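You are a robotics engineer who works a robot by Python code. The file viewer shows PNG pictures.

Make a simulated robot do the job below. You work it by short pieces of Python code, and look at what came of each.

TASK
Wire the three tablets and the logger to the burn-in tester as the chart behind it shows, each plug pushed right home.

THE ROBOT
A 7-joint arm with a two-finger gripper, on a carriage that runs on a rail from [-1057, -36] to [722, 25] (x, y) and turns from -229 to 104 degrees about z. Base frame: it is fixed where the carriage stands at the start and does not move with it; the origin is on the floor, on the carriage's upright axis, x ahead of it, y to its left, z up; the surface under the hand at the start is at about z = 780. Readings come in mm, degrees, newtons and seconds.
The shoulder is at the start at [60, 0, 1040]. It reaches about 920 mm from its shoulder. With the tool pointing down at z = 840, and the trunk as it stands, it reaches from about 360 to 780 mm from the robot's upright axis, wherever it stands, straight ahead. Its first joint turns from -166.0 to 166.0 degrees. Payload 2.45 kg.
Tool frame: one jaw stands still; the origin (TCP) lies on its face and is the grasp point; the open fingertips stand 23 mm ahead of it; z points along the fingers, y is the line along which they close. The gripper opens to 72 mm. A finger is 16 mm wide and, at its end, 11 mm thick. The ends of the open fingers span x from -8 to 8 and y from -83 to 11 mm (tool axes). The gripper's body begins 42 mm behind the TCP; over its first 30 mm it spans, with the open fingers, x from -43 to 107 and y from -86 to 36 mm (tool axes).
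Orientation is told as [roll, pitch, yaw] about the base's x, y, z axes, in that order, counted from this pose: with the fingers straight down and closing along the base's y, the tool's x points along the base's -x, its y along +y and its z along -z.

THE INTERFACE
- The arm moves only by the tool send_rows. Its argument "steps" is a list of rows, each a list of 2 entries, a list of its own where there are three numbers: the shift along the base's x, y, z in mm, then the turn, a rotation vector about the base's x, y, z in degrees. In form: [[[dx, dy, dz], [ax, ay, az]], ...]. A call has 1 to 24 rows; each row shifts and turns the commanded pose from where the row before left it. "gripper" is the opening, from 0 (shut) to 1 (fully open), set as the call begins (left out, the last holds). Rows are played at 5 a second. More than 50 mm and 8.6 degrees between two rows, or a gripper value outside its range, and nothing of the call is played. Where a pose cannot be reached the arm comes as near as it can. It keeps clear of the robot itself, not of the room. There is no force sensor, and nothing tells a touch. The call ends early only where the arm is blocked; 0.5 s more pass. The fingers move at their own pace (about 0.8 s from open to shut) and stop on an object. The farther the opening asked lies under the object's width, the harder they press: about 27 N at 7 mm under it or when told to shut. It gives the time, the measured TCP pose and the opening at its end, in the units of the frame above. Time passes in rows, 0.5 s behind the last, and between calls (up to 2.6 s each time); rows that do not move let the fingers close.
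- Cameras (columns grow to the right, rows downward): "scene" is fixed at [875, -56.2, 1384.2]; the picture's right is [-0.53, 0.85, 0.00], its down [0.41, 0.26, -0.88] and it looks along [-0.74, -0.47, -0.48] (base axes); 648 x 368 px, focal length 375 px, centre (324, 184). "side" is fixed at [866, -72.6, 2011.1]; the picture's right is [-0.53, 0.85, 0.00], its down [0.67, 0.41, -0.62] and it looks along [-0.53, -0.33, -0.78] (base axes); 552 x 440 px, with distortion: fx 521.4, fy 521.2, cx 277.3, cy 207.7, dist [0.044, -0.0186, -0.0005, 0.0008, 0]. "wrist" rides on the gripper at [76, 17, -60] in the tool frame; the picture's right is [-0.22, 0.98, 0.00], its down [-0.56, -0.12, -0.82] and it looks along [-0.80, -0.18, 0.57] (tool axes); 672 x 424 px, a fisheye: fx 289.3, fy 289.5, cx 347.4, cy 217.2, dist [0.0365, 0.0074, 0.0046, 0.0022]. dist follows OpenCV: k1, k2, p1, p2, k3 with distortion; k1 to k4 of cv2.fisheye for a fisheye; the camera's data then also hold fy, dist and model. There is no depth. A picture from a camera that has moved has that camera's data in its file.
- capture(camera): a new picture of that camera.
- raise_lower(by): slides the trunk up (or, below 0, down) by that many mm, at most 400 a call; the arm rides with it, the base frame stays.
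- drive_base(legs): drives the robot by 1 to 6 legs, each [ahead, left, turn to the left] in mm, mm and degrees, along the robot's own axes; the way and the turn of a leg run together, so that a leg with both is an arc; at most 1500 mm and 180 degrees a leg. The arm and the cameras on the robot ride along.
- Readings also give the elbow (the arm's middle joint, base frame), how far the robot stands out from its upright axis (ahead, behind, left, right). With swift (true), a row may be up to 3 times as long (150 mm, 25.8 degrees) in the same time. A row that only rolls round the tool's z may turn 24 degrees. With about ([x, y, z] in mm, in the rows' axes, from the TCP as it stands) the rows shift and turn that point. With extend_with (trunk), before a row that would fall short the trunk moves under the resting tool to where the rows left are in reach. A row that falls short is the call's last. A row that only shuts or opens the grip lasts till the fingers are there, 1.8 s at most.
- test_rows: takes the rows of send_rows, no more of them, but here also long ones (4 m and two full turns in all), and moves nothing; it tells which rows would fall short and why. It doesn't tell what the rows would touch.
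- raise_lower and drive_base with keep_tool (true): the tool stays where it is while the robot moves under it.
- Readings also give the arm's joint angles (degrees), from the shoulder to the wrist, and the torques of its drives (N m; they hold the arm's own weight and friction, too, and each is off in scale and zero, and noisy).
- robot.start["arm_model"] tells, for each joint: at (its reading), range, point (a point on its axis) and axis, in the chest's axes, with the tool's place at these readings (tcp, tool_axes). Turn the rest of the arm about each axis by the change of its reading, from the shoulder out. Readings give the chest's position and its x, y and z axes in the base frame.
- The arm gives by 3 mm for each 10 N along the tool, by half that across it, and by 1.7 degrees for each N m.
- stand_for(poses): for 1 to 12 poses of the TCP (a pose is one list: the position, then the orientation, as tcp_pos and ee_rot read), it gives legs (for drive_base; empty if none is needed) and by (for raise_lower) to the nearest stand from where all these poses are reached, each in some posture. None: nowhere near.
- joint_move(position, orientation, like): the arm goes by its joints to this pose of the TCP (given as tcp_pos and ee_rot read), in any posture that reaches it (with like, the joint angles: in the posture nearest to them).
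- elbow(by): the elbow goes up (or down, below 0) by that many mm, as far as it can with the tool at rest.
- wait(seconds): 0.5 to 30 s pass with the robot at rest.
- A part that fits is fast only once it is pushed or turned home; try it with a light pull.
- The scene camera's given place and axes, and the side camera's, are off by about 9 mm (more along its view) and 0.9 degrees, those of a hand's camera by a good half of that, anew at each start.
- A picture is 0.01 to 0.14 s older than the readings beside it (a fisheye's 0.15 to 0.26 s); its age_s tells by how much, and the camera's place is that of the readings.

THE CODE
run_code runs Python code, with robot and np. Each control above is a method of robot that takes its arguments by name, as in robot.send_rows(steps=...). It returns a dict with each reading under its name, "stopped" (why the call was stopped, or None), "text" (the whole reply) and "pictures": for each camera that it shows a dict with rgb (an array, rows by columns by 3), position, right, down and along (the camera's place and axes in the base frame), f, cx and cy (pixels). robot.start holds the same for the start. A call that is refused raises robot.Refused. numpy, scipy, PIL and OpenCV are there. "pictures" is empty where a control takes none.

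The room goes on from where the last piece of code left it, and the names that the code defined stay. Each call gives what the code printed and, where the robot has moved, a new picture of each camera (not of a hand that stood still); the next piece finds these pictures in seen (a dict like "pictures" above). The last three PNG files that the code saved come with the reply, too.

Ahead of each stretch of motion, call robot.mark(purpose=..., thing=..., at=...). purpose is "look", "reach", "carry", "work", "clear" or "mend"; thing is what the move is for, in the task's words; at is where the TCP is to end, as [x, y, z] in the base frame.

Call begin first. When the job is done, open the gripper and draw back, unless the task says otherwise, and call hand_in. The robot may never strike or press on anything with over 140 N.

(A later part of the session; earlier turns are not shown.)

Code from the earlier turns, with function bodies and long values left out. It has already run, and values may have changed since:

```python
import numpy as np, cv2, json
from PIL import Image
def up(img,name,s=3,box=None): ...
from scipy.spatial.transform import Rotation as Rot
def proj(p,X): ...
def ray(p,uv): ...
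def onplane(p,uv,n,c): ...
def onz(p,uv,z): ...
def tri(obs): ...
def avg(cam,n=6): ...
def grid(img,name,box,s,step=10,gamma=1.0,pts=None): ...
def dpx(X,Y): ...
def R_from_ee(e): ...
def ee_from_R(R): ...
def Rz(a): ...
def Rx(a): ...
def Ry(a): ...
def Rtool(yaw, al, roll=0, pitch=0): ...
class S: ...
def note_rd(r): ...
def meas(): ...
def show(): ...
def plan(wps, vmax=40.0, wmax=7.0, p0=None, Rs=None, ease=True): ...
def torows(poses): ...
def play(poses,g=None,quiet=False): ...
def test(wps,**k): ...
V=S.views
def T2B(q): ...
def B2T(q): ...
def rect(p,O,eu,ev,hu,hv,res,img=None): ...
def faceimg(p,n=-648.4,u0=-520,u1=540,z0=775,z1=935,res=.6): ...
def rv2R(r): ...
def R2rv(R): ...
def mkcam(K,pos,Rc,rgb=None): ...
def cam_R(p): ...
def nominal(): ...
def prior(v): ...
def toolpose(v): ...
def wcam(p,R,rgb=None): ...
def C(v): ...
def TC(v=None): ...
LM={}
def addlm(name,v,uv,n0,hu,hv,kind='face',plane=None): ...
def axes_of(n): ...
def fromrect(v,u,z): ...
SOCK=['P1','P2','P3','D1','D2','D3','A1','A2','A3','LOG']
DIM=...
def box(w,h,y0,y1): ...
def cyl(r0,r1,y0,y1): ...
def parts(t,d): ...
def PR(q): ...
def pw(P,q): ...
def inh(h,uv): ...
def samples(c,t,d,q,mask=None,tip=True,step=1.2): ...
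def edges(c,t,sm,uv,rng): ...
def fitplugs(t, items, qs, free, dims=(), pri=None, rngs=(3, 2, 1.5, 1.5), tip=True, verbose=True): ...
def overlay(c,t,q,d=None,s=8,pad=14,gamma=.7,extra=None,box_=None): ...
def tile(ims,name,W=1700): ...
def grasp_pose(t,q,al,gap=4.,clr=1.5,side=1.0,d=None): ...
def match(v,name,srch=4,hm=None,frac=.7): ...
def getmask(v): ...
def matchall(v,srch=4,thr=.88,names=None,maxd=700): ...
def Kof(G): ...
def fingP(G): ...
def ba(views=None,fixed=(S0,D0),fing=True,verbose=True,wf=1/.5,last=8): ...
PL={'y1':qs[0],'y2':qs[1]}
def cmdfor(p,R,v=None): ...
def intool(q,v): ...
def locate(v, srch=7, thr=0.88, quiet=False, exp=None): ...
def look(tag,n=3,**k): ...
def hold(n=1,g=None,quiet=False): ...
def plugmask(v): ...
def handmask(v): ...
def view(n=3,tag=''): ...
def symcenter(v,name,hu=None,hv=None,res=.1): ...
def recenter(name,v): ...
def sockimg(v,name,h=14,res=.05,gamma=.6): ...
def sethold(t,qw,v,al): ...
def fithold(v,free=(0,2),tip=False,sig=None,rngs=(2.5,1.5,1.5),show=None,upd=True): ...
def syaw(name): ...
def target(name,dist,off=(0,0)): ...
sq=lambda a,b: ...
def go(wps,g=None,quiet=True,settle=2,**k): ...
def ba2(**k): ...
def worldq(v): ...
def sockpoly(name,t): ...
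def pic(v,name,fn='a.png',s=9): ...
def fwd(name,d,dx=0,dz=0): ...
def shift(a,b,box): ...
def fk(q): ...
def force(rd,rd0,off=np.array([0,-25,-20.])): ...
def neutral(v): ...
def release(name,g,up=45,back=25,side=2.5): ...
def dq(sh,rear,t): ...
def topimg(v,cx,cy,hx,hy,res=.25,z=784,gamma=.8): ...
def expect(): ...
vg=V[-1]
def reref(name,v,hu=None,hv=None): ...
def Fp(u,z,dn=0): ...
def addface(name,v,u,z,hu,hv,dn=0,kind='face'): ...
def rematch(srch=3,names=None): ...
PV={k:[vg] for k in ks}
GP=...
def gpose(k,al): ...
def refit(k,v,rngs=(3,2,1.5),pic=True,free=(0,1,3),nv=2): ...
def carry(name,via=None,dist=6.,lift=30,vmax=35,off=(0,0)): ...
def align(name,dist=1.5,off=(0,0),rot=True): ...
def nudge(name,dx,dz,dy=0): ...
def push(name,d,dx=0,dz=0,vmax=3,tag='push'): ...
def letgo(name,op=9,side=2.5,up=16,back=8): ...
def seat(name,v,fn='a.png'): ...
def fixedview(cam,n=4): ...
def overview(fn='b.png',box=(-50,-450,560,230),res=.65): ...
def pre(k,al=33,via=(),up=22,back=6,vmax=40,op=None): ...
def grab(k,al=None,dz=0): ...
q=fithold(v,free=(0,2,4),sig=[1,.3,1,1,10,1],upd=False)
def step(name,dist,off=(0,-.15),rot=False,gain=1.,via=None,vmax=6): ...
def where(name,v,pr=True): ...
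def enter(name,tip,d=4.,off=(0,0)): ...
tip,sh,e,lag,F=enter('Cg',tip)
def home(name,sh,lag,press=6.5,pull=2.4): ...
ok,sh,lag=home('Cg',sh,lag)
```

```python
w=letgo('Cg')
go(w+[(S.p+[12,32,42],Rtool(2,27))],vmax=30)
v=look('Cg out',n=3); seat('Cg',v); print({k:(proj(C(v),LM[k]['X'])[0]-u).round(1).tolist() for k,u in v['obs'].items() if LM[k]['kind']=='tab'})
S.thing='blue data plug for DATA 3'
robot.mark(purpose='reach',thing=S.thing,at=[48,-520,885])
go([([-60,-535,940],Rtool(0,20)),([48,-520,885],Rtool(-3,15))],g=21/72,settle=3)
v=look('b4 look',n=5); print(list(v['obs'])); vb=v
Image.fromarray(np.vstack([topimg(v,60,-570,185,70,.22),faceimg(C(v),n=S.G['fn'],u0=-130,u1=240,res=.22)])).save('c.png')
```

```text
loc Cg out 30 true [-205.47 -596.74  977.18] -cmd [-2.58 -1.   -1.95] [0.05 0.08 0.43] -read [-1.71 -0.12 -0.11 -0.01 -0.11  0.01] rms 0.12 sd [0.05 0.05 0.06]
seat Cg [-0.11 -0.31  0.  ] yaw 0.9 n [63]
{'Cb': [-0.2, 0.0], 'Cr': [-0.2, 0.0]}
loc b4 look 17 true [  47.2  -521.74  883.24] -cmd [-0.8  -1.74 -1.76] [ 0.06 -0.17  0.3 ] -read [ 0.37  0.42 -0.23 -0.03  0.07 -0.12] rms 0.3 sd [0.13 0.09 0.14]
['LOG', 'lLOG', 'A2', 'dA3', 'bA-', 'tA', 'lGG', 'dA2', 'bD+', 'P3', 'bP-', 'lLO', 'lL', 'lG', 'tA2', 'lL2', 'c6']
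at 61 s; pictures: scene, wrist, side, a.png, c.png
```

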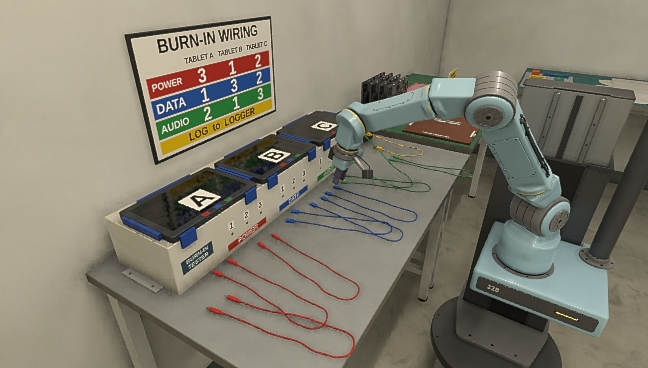

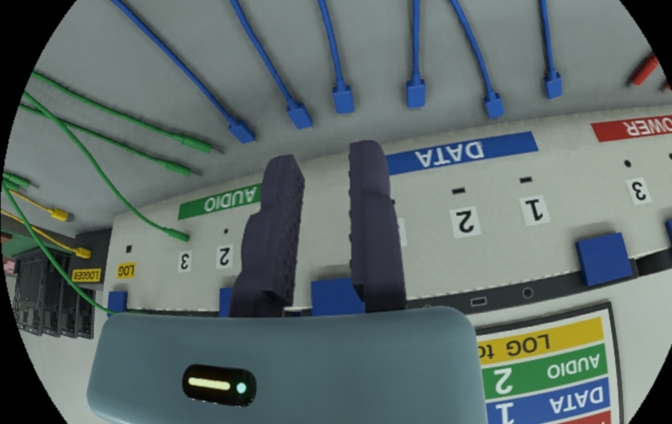

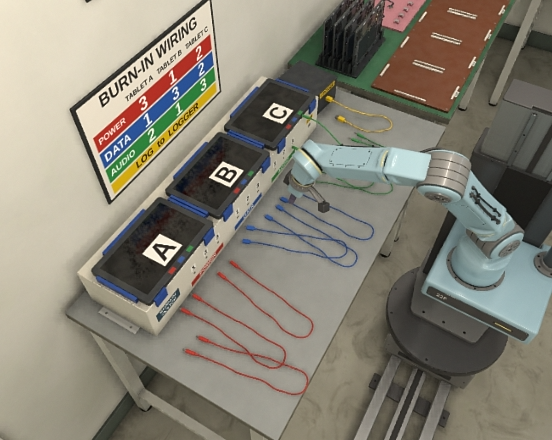

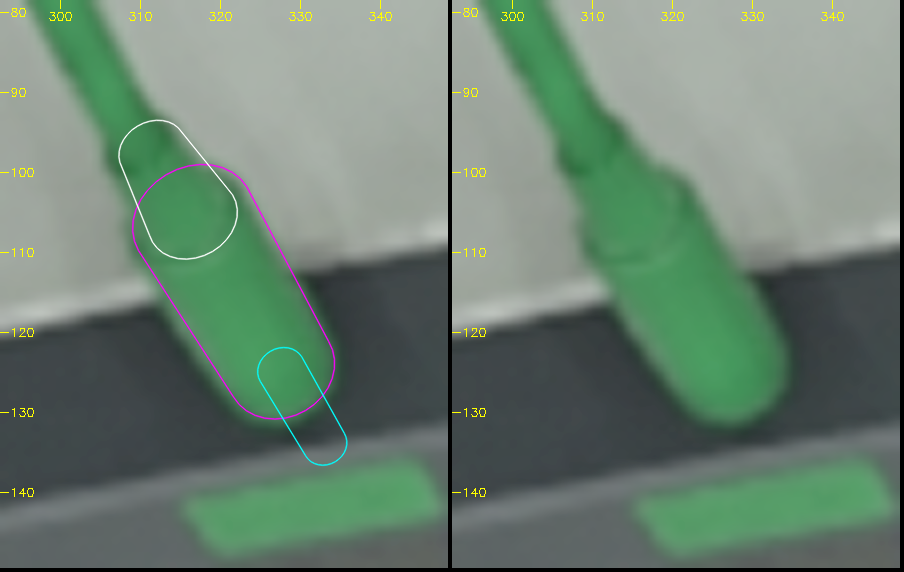

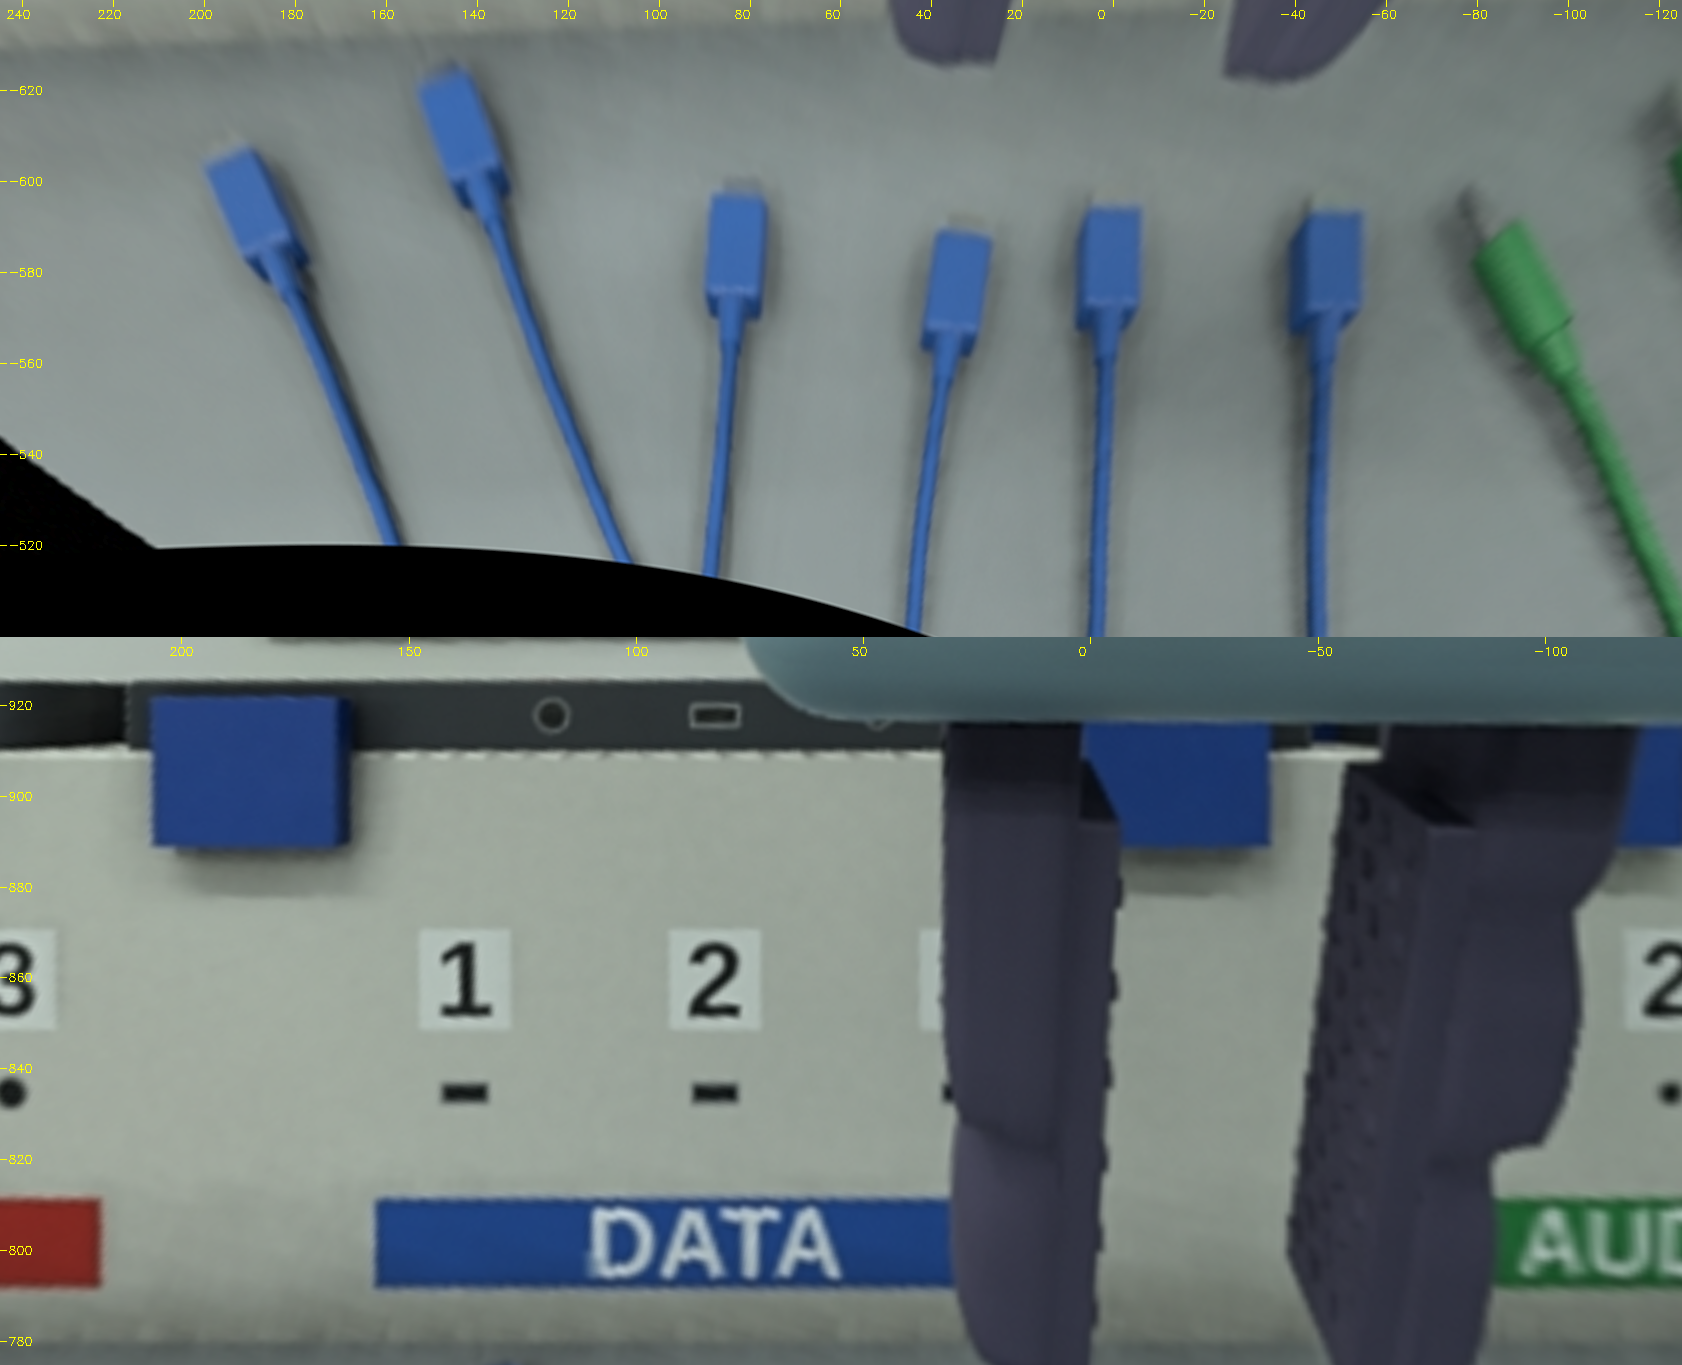

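```python
v=vb
def newsock(name,v,u,z,hu,hv,kind='face'):
    addface(name,v,u,z,hu,hv,0 if kind=='face' else S.G['tabn']-S.G['fn'],kind); X,x=symcenter(v,name); LM[name]['X']=X; LM[name]['uv']=proj(C(v),X)[0]; v['obs'][name]=LM[name]['uv']; print(name,x.round(2))
newsock('D2',v,82.8,834.6,9,6); newsock('D1',v,137.8,834.6,9,6); newsock('P3',v,237.7,834.7,7,7)
newsock('Br',v,118.7,917.8,7,5.5,'tab'); newsock('Bb',v,82.8,917.8,9,5.5,'tab')
for k,u,z,hu,hv in (('dD2',83,860,11,13),('dD1',138,860,11,13),('dP3',238,860,11,13),('bD+',157.5,802,10,12),('bP-',218,802,10,12),('tD',100,802,16,12),('tD2',68,802,16,12)): addface(k,v,u,z,hu,hv)
cn=Rz(S.G['fy'])@[0,1,0]
for k,uv in(('cA',(575,365)),('cD',(580,404)),('cLG',(520,343))): addlm(k,v,uv,S.G['cn'],40,22,'chart',cn)
addlm('cA2',v,(503,380),S.G['cn'],26,24,'chart',cn)
S.views[:]=[u for u in S.views if not u['tag'].startswith('*')]
rematch(3); ba2(last=3)
for k in SOCK+['Br','Bb','Cr','Cb','Cg']: print(k,(LM[k]['X']@Rz(S.G['fy'])).round(2))
for k,a,b in (('b1',(193,-602),(184,-581)),('b2',(146,-619),(138.5,-598)),('b3',(82.5,-594),(83.5,-572)),('b4',(33,-586),(36,-564)),('b5',(0.5,-591),(1,-570)),('b6',(-47,-591),(-46.5,-569))): PL[k]=dq(a,b,'B')
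ks=['b1','b2','b3','b4','b5','b6']
items=[(C(u),getmask(u),i) for i in range(6) for u in (vb,V[0]) ]+[(C(vg),getmask(vg),i) for i in(4,5)]
qs,d=fitplugs('B',items,[PL[k] for k in ks],[0,1,2,3],dims=['w','h','L','rb','rb2','Lb'],pri=lambda Q,D:[(q[2]-Q[0][2])/.15 for q in Q],rngs=(3,2,1.5,1.5),tip=False)
tile([overlay(c,'B',qs[i],d,s=7,pad=8)[j] for c,m,i in items[0:12:2] for j in(0,1)],'a.png')
```

```text
D2 [0.59 0.07]
D1 [0.69 0.07]
P3 [ 0.89 -0.05]
Br [ 0.9  -0.01]
Bb [0.72 0.  ]
22 Cg 1.2 29 d [-0.18  0.01 -0.92 -0.01 -0.01 -0.03] rms 0.02 max 0.1
23 Cg out 32 d [-1.65 -0.07  0.01 -0.02 -0.07 -0.01] rms 0.07 max 0.29
24 b4 look 30 d [ 0.25  0.45  0.07 -0.    0.07 -0.11] rms 0.03 max 0.12
cost 153.1 X [ 75.91  14.96 -59.65] [-0.33 -0.04 -0.04] sd [0.29 0.2  0.42 0.06 0.08 0.08]
{'fy': (1.9, 0.08), 'fn': (-643.25, 0.63), 'tabn': (-644.14, 0.67), 'ly': (-5.01, 0.24), 'ln': (-709.58, 1.63), 'cn': (-893.84, 0.74), 'zs': (835.04, 0.33), 'zt': (918.09, 0.31), 'ztop': (926.19, 0.34), 'zb': (-31.57, 0.31), 'hx': (7.36, 0.1), 'py': (0.87, 0.12), 'zf': (22.77, 0.2), 'df': (-0.0, 0.0), 'dcx': (0.0, 0.0), 'dcy': (0.0, 0.0), 'dk': (-0.0, 0.0)}
P1 [ 348.54 -643.25  835.04]
P2 [ 293.27 -643.26  835.05]
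P3 [ 238.46 -643.23  834.99]
D1 [ 138.4  -643.24  835.  ]
D2 [  83.3  -643.23  834.99]
D3 [  28.25 -643.17  835.08]
A1 [ -71.72 -643.21  835.06]
A2 [-126.79 -643.23  835.06]
A3 [-181.77 -643.36  835.05]
LOG [-296.8  -643.36  835.1 ]
Br [ 119.49 -644.14  918.08]
Bb [  83.43 -644.14  918.09]
Cr [-170.69 -644.11  918.1 ]
Cb [-206.72 -644.03  918.08]
Cg [-242.71 -644.3   918.08]
fit [(46, 0.05), (13, 0.13), (42, 0.17), (15, 0.08), (58, 0.1), (18, 0.12), (59, 0.19), (22, 0.19), (55, 0.16), (24, 0.13), (51, 0.08), (26, 0.07), (49, 0.09), (51, 0.04)] [[192.87, -602.9, 783.62, 22.92, 0.0, 0.0], [146.53, -619.69, 783.66, 18.94, 0.0, 0.0], [82.47, -594.53, 783.51, -4.01, 0.0, 0.0], [33.28, -586.28, 783.65, -8.03, 0.0, 0.0], [0.69, -591.68, 783.67, -1.2, 0.0, 0.0], [-47.13, -590.83, 783.64, -0.67, 0.0, 0.0]] {'w': 11.55, 'h': 5.75, 'L': 20.96, 'rb': 2.85, 'rb2': 2.2, 'Lb': 8.95}
at 61 s; pictures: a.png
```

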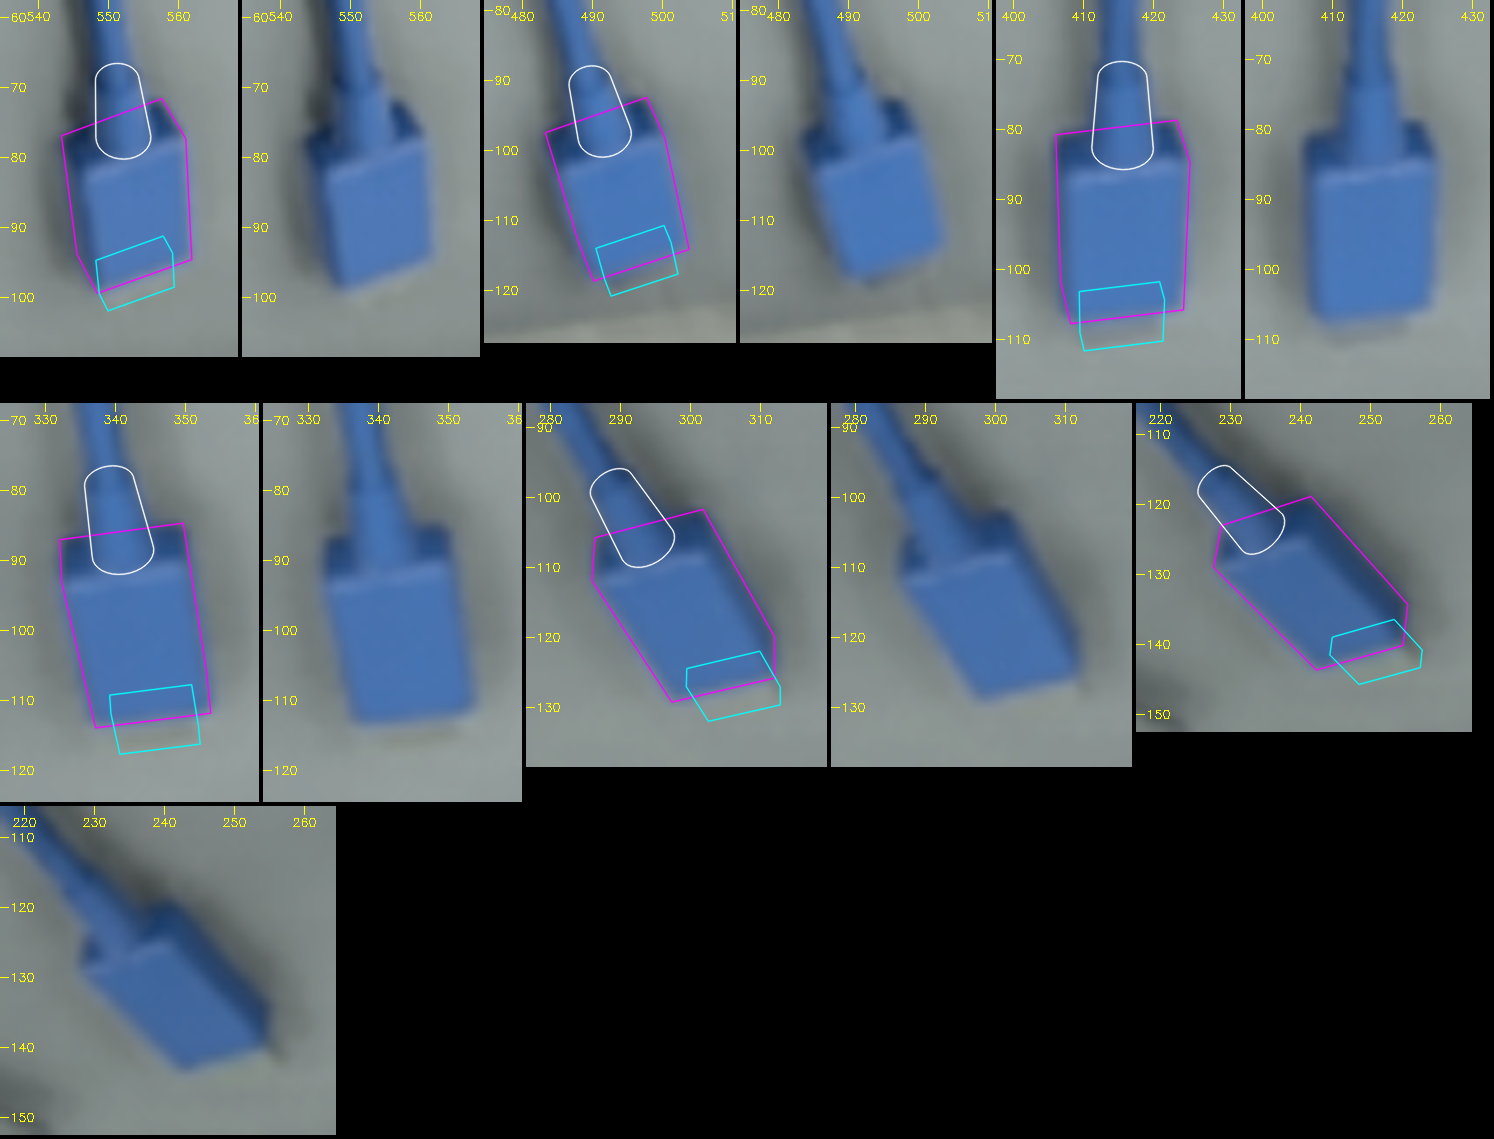

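```python
DIM['B'].update(d); DIM['B'].update(w=11.7,h=6.1)
for k,q in zip(ks,qs): q[2]=783.6; PL[k]=q; PV[k]=[vb]
GP['B']['op']=7.5
v=pre('b4')
qs,d=fitplugs('B',[(C(u),getmask(u),0) for u in PV['b4']],[PL['b4']],[0,1,2,3],dims=['w','h','L','Lt'],tip=True)
tile(list(overlay(C(v),'B',qs[0],d,s=11,pad=10,gamma=.8)),'b.png')
```

```text
loc b4 pre 24 true [  44.47 -558.51  827.4 ] -cmd [-0.45 -0.95 -0.76] [0.21 0.   0.16] -read [ 0.58 -1.17 -0.73 -0.09  0.06 -0.  ] rms 0.08 sd [0.05 0.06 0.05]
fit [(59, 0.15), (76, 0.11)] [[33.28, -586.24, 783.6, -8.09, 0.0, 0.0]] {}
  moved [-0.    0.04  0.   -0.06  0.    0.  ]
fit [(69, 0.13), (78, 0.1)] [[33.24, -586.41, 783.58, -8.09, 0.0, 0.0]] {'w': 11.69, 'h': 5.9, 'L': 21.15, 'Lt': 5.82}
at 62 s; pictures: scene, wrist, side, a.png, b.png
```

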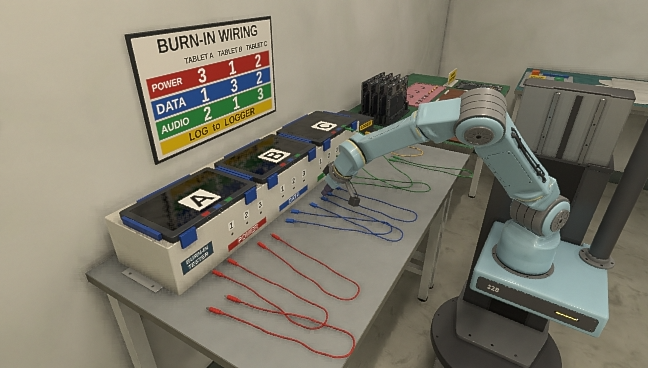

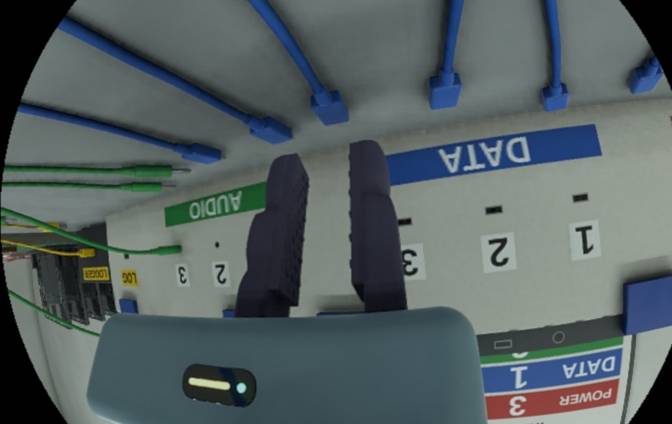

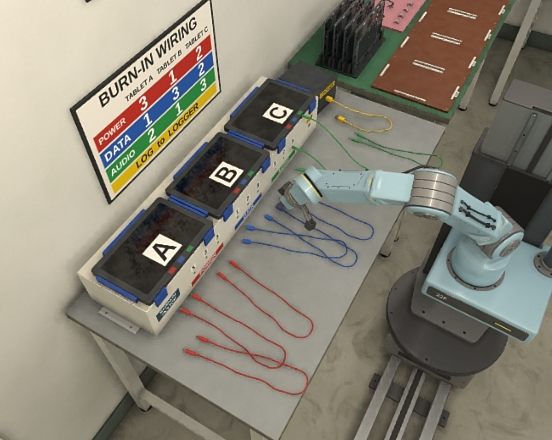

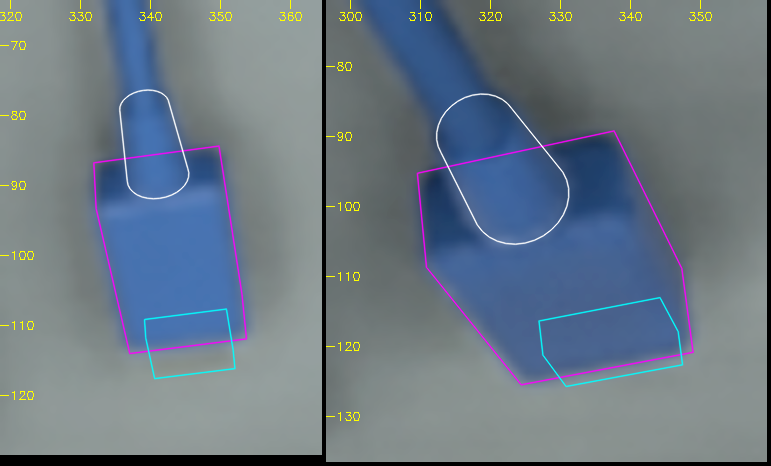

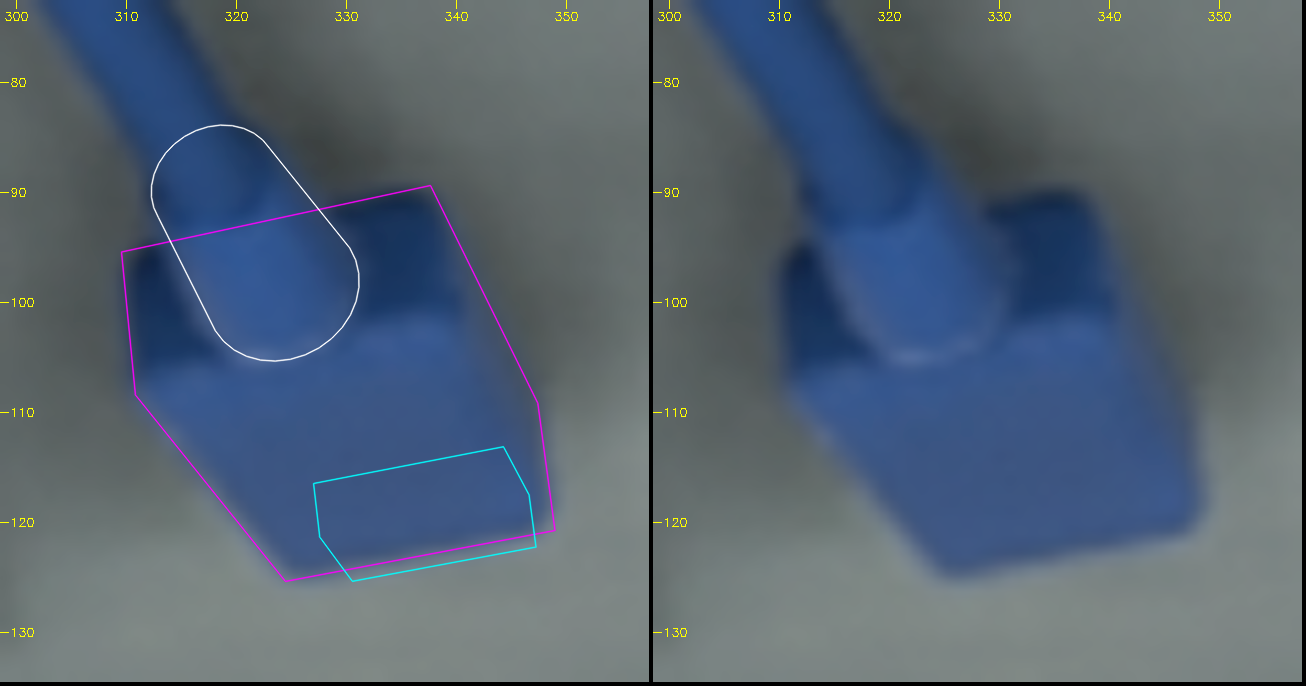

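```python
DIM['B'].update(w=11.7,h=6.0,L=21.1,Lt=6.4); PL['b4'][1]=-586.35; GP['B']['clr']=.9; GP['G']['clr']=.9; GP['R']['clr']=1.
e=grab('b4')
if e[2]<1.2 and 9.5<S.rd['grip_width']<13:
    S.tmouth=S.rd['time_s']+.1
    v=carry('D3',dist=9,lift=25); where('D3',v)
    fithold(v,free=(0,2,4),sig=[1,.3,1,1,3,1],show='a.png',upd=False)
```

```text
t 64.5 tcp [  42.8 -564.8  806.5] dev [-0.84 -0.45  0.59] [0.32 0.07 0.5 ] w 11.2 stop None q [32.8, 41.6, -47.7, 101.9, 29.6, 24.1, -3.4] tq [-1.55, -17.06, -6.47, -6.63, -0.17, -0.71, -0.07]
  tcp-goal [-0.24 -1.24  0.55] n 20
held [ -5.65 -21.01 -22.06   0.    -0.13   0.  ] [-0.35 -0.13 -0.11]
fit [(52, 0.2)] [[-5.66, -21.01, -21.7, 0.0, -1.14, 0.0]] {}
t 66.0 tcp [  54.8 -603.6  856.3] dev [-0.08 -0.39 -1.1 ] [ 0.09  0.31 -0.1 ] w 11.2 stop None q [38.4, 39.8, -44.8, 91.6, 25.5, 33.1, -13.7] tq [-1.81, -18.37, -5.97, -8.0, -0.05, -0.75, -0.11]
loc D3 9 25 true [  54.82 -604.08  856.31] -cmd [-0.06 -0.87 -1.1 ] [ 0.15  0.25 -0.02] -read [ 0.22 -0.02  0.42 -0.   -0.03  0.06] rms 0.11 sd [0.04 0.04 0.03]
   tip [ 0.56 10.23 -0.79] shoulder [ 0.61 16.63 -0.81] yaw,pitch,roll [-0.52 -0.17  0.11]
fit [(52, 0.28)] [[-5.61, -21.01, -21.84, 0.0, -0.79, 0.0]] {}
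at 66 s; pictures: scene, wrist, side, a.png
```

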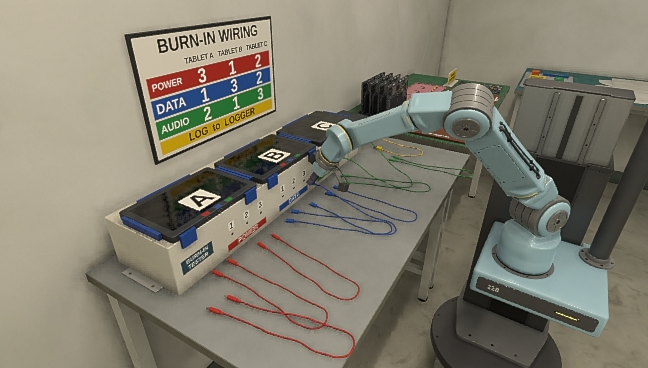

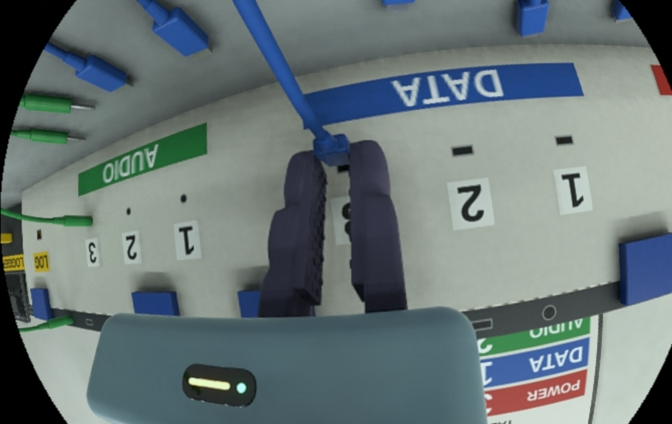

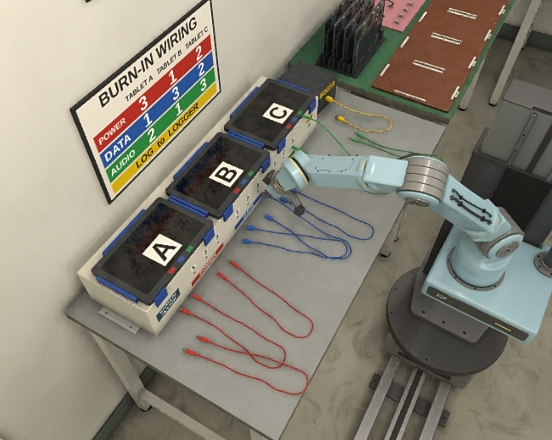

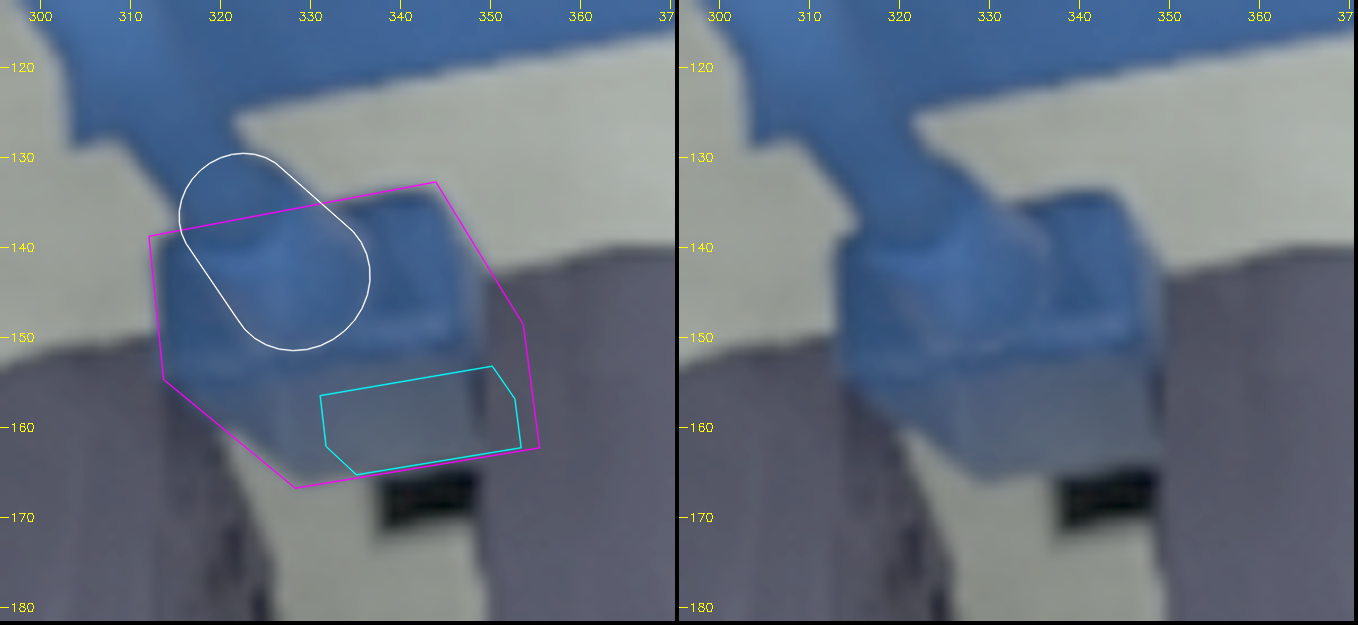

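```python
S.held['q'][[0,2,4]]=[-5.62,-21.95,-.45]
def approach(name,tol=.6,d=3.5):
    tip,sh,e=step(name,5.,off=(0,0),rot=True)
    tip,sh,e=step(name,1.5,off=(0,0))
    pic(S.views[-1],name,s=10)
    if abs(tip[[0,2]]).max()>tol+.3: print('off line'); return None
    robot.mark(purpose='work',thing=S.thing,at=fwd(name,sh[1]).round().tolist())
    r=enter(name,tip,d); fithold(S.views[-1],free=(0,2,4),sig=[1,.3,1,1,10,1],upd=False); return r
r=approach('D3')
```

```text
step 5.0 bias [-0.57 -1.43 -0.38] n 23 q [40.1, 39.9, -43.6, 90.0, 25.3, 34.7, -15.1]
   tip [-0.31  4.51  0.59] shoulder [-0.33 10.91  0.61] yaw,pitch,roll [ 0.24  0.2  -0.29]
step 1.5 bias [-1.28 -1.94 -0.3 ] n 23 q [40.5, 40.4, -43.5, 89.3, 25.2, 35.2, -15.2]
   tip [-0.77  1.02  0.1 ] shoulder [-0.79  7.42  0.12] yaw,pitch,roll [ 0.16  0.17 -0.28]
in lag [0.45 2.48 0.21] F [ 0.6 -5.6 -0. ]
   tip [ 0.42 -0.92  0.1 ] shoulder [0.41 5.48 0.14] yaw,pitch,roll [ 0.09  0.41 -0.29]
fit [(52, 0.14)] [[-5.6, -21.01, -21.84, 0.0, -0.82, 0.0]] {}
at 69 s; pictures: scene, wrist, side, a.png
```

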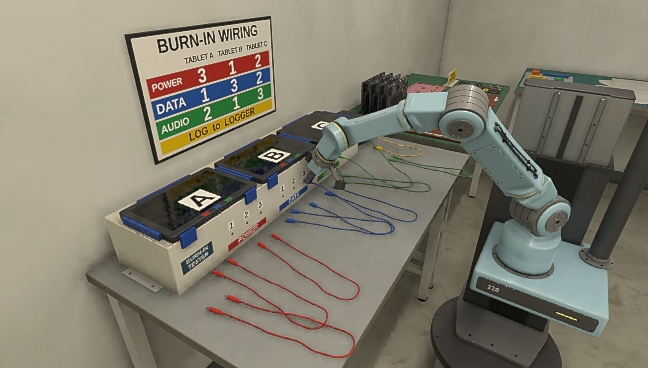

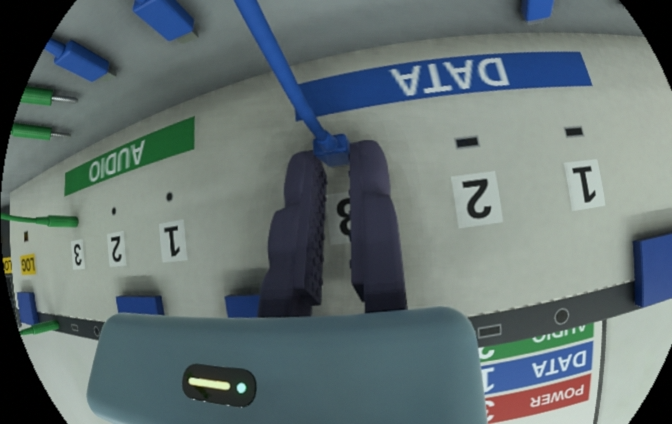

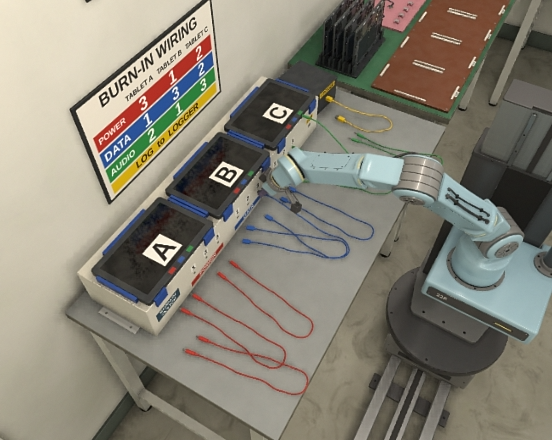

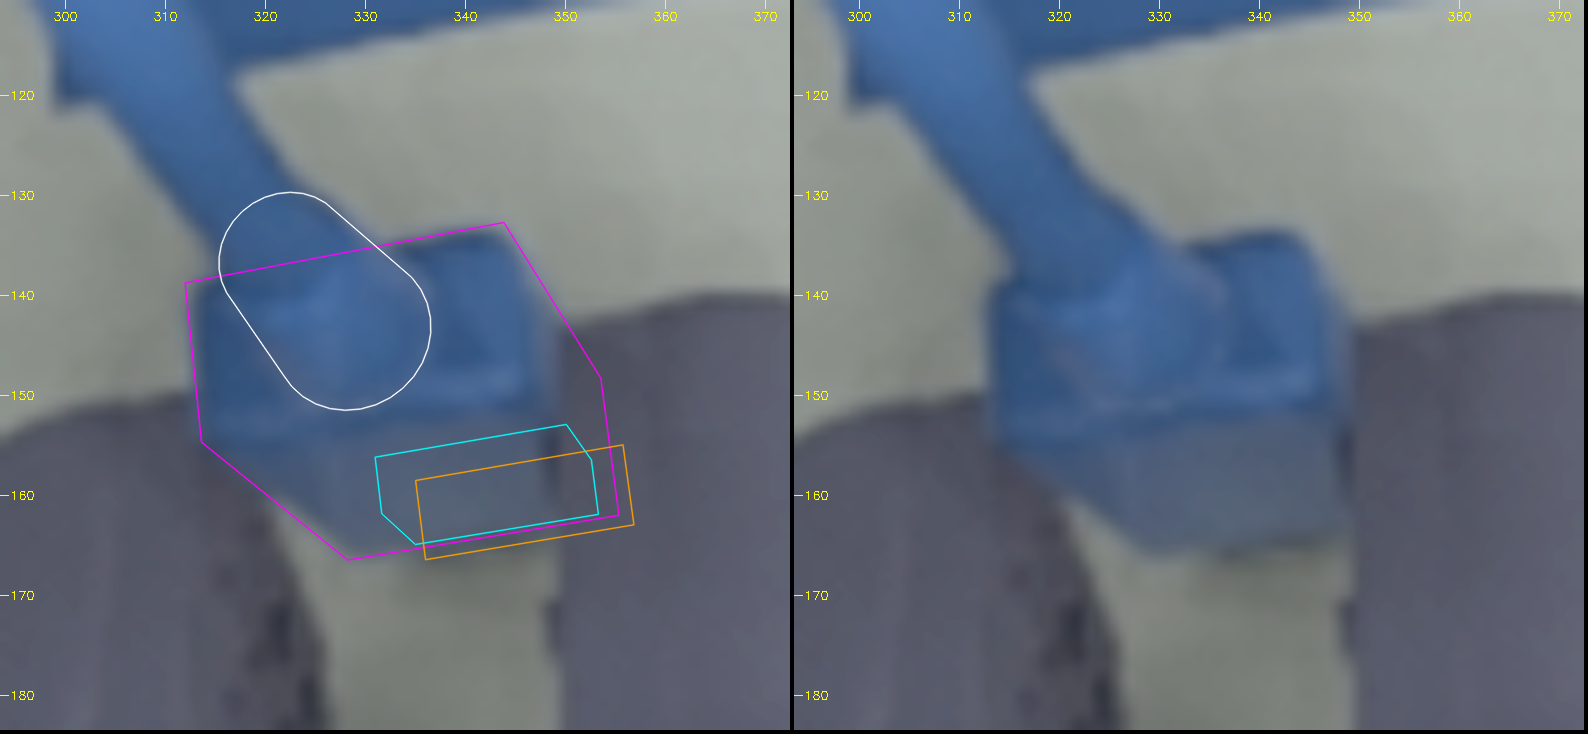

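```python
tip,sh,e,lag,F=push('D3',3.0,-.3,0,tag='in2'); fithold(S.views[-1],free=(0,2,4),sig=[1,.3,1,1,10,1],upd=False); pic(S.views[-1],'D3',s=10)
```

```text
in2 lag [0.96 4.07 0.38] F [ 0.3 -8.2  1.8] w 11.2
   tip [ 0.61 -2.19  0.11] shoulder [0.61 4.21 0.19] yaw,pitch,roll [ 0.02  0.75 -0.33]
fit [(52, 0.16)] [[-5.6, -21.01, -21.75, 0.0, -1.1, 0.0]] {}
at 70 s; pictures: scene, wrist, side, a.png
```

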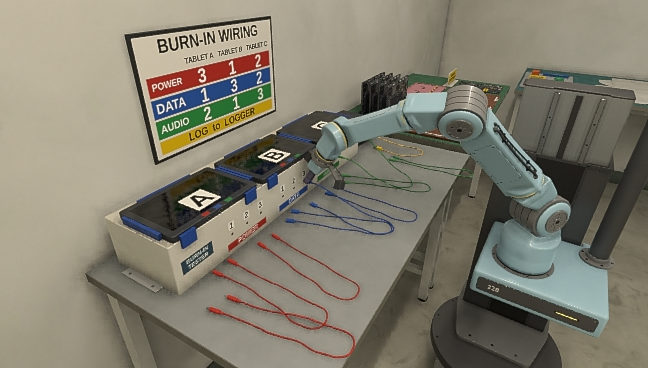

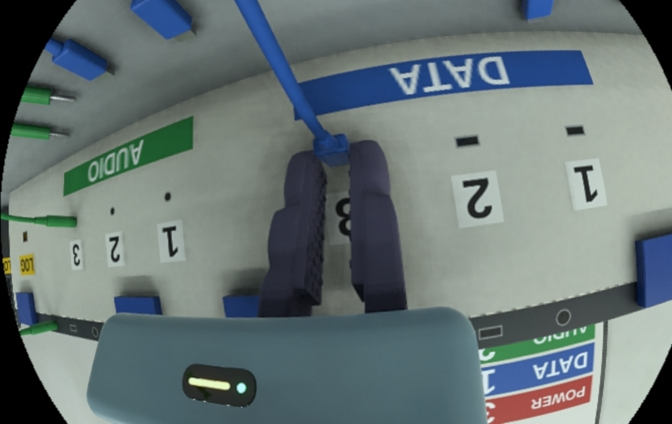

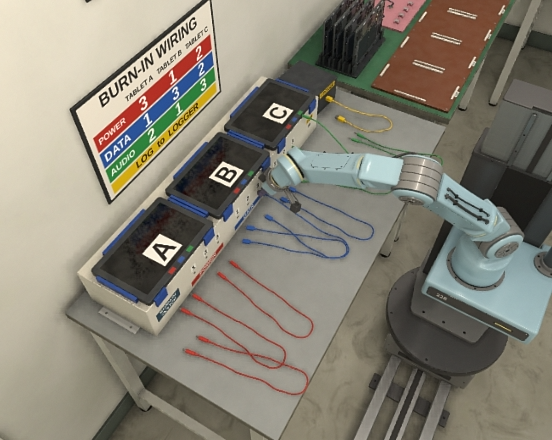

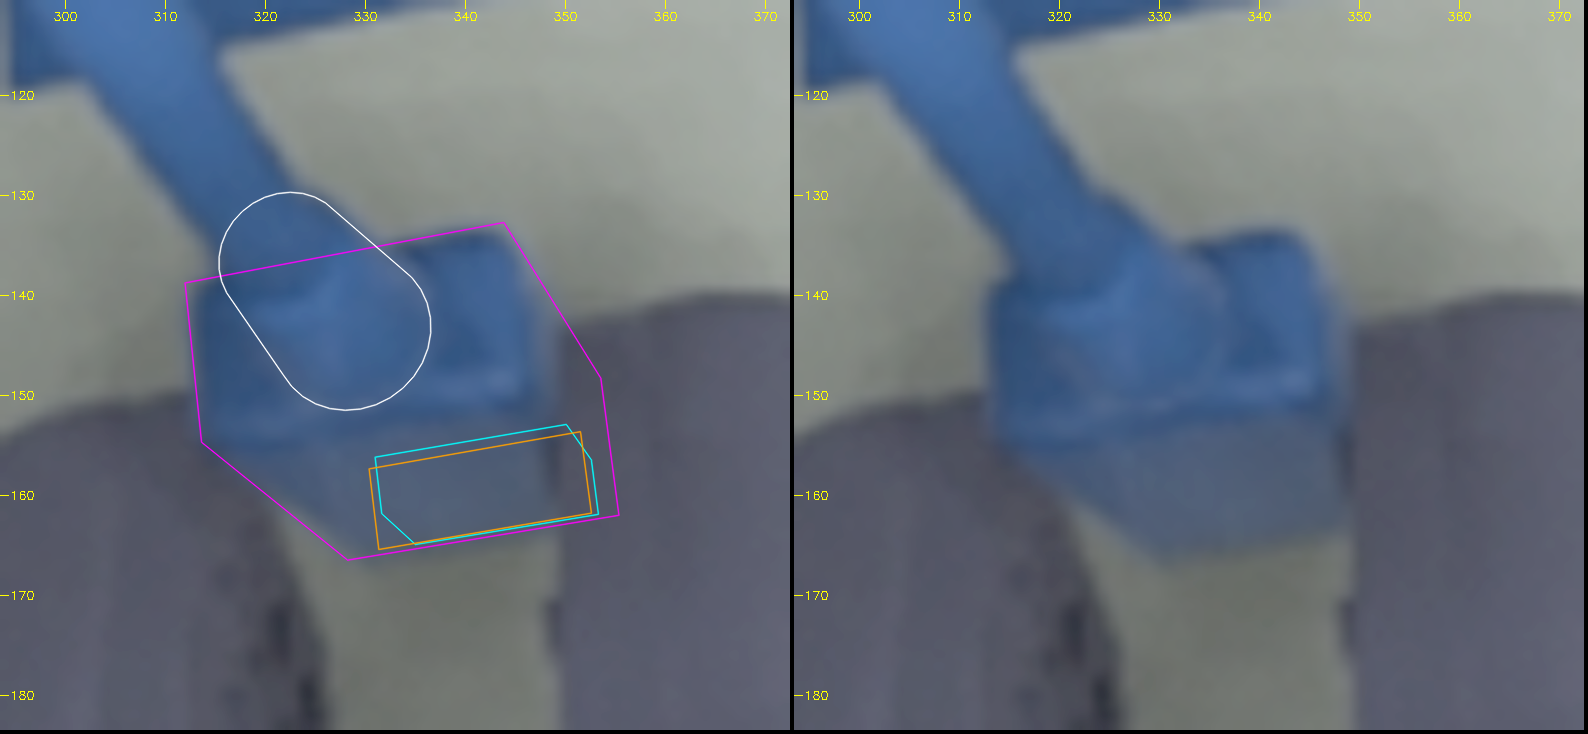

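```python
def home(name,sh,lag,press=6.5,pull=2.4):
    tip,sh,e,lag,F=push(name,sh[1]+press-lag[1],-np.clip(sh[0],-.8,.8),-.5*np.clip(sh[2],-.6,.6),vmax=5,tag='home'); v=S.views[-1]
    print('   tab res',{k:(proj(C(v),LM[k]['X'])[0]-u).round(1).tolist() for k,u in v['obs'].items() if LM[k]['kind']=='tab'})
    fithold(v,free=(0,2,4),sig=[1,.3,1,1,10,1],upd=False); s0=sh[1]
    if sh[1]>.6: print('NOT HOME'); return False,sh,lag
    tip,sh,e,lag,F=push(name,-(lag[1]+pull),0,0,vmax=9,tag='pull'); ok=sh[1]-s0<.5 and lag[1]<-1.2
    print('HOLDS' if ok else 'SLIPPED'); return ok,sh,lag
ok,sh,lag=home('D3',sh,lag,press=9)
```

```text
home lag [1.27 8.29 0.8 ] F [ -0.8 -20.5   0.3] w 11.2
   tip [ 0.35 -6.91  0.18] shoulder [ 0.35 -0.51  0.32] yaw,pitch,roll [-0.03  1.24 -0.5 ]
   tab res {'Br': [0.0, 0.0], 'Bb': [-0.0, -0.1]}
fit [(52, 0.18)] [[-5.87, -21.01, -22.26, 0.0, -0.03, 0.0]] {}
pull lag [ 1.06 -1.48  0.09] F [-2.4 10.8 -0.9] w 11.2
   tip [ 0.26 -6.7   0.29] shoulder [ 0.22 -0.3   0.24] yaw,pitch,roll [ 0.35 -0.47 -0.34]
HOLDS
at 73 s; pictures: scene, wrist, side
```

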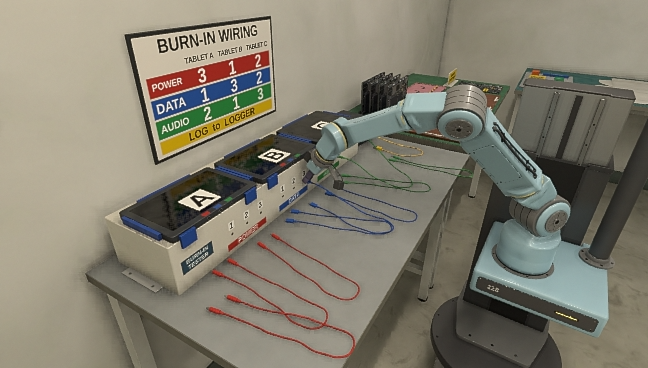

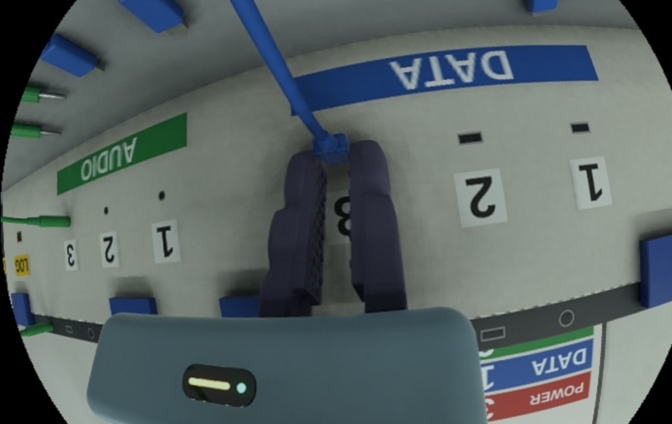

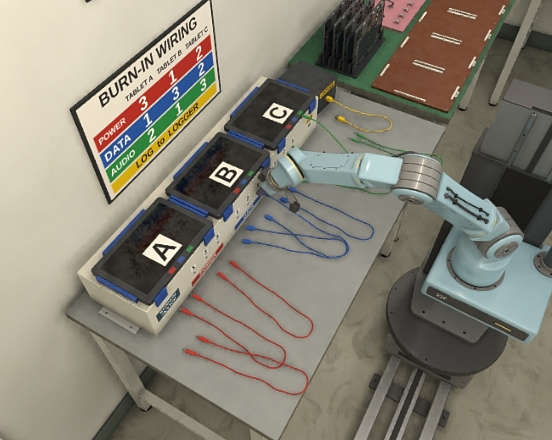

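```python
w=letgo('D3',op=7.5,side=3)
go(w+[(S.p+[-22,48,42],Rtool(0,25))],vmax=30,settle=3)
v=look('D3 out',n=3); seat('D3',v)
overview(box=(30,-460,330,200),res=.45)
```

```text
loc D3 out 39 true [  34.17 -571.44  900.68] -cmd [-0.61 -0.74  1.17] [0.19 0.09 0.33] -read [ 0.37 -1.11  0.25 -0.   -0.06 -0.01] rms 0.06 sd [0.04 0.04 0.04]
seat D3 [0.21 0.41 0.  ] yaw 1.3 n [55]
at 75 s; pictures: scene, wrist, side, a.png, b.png
```

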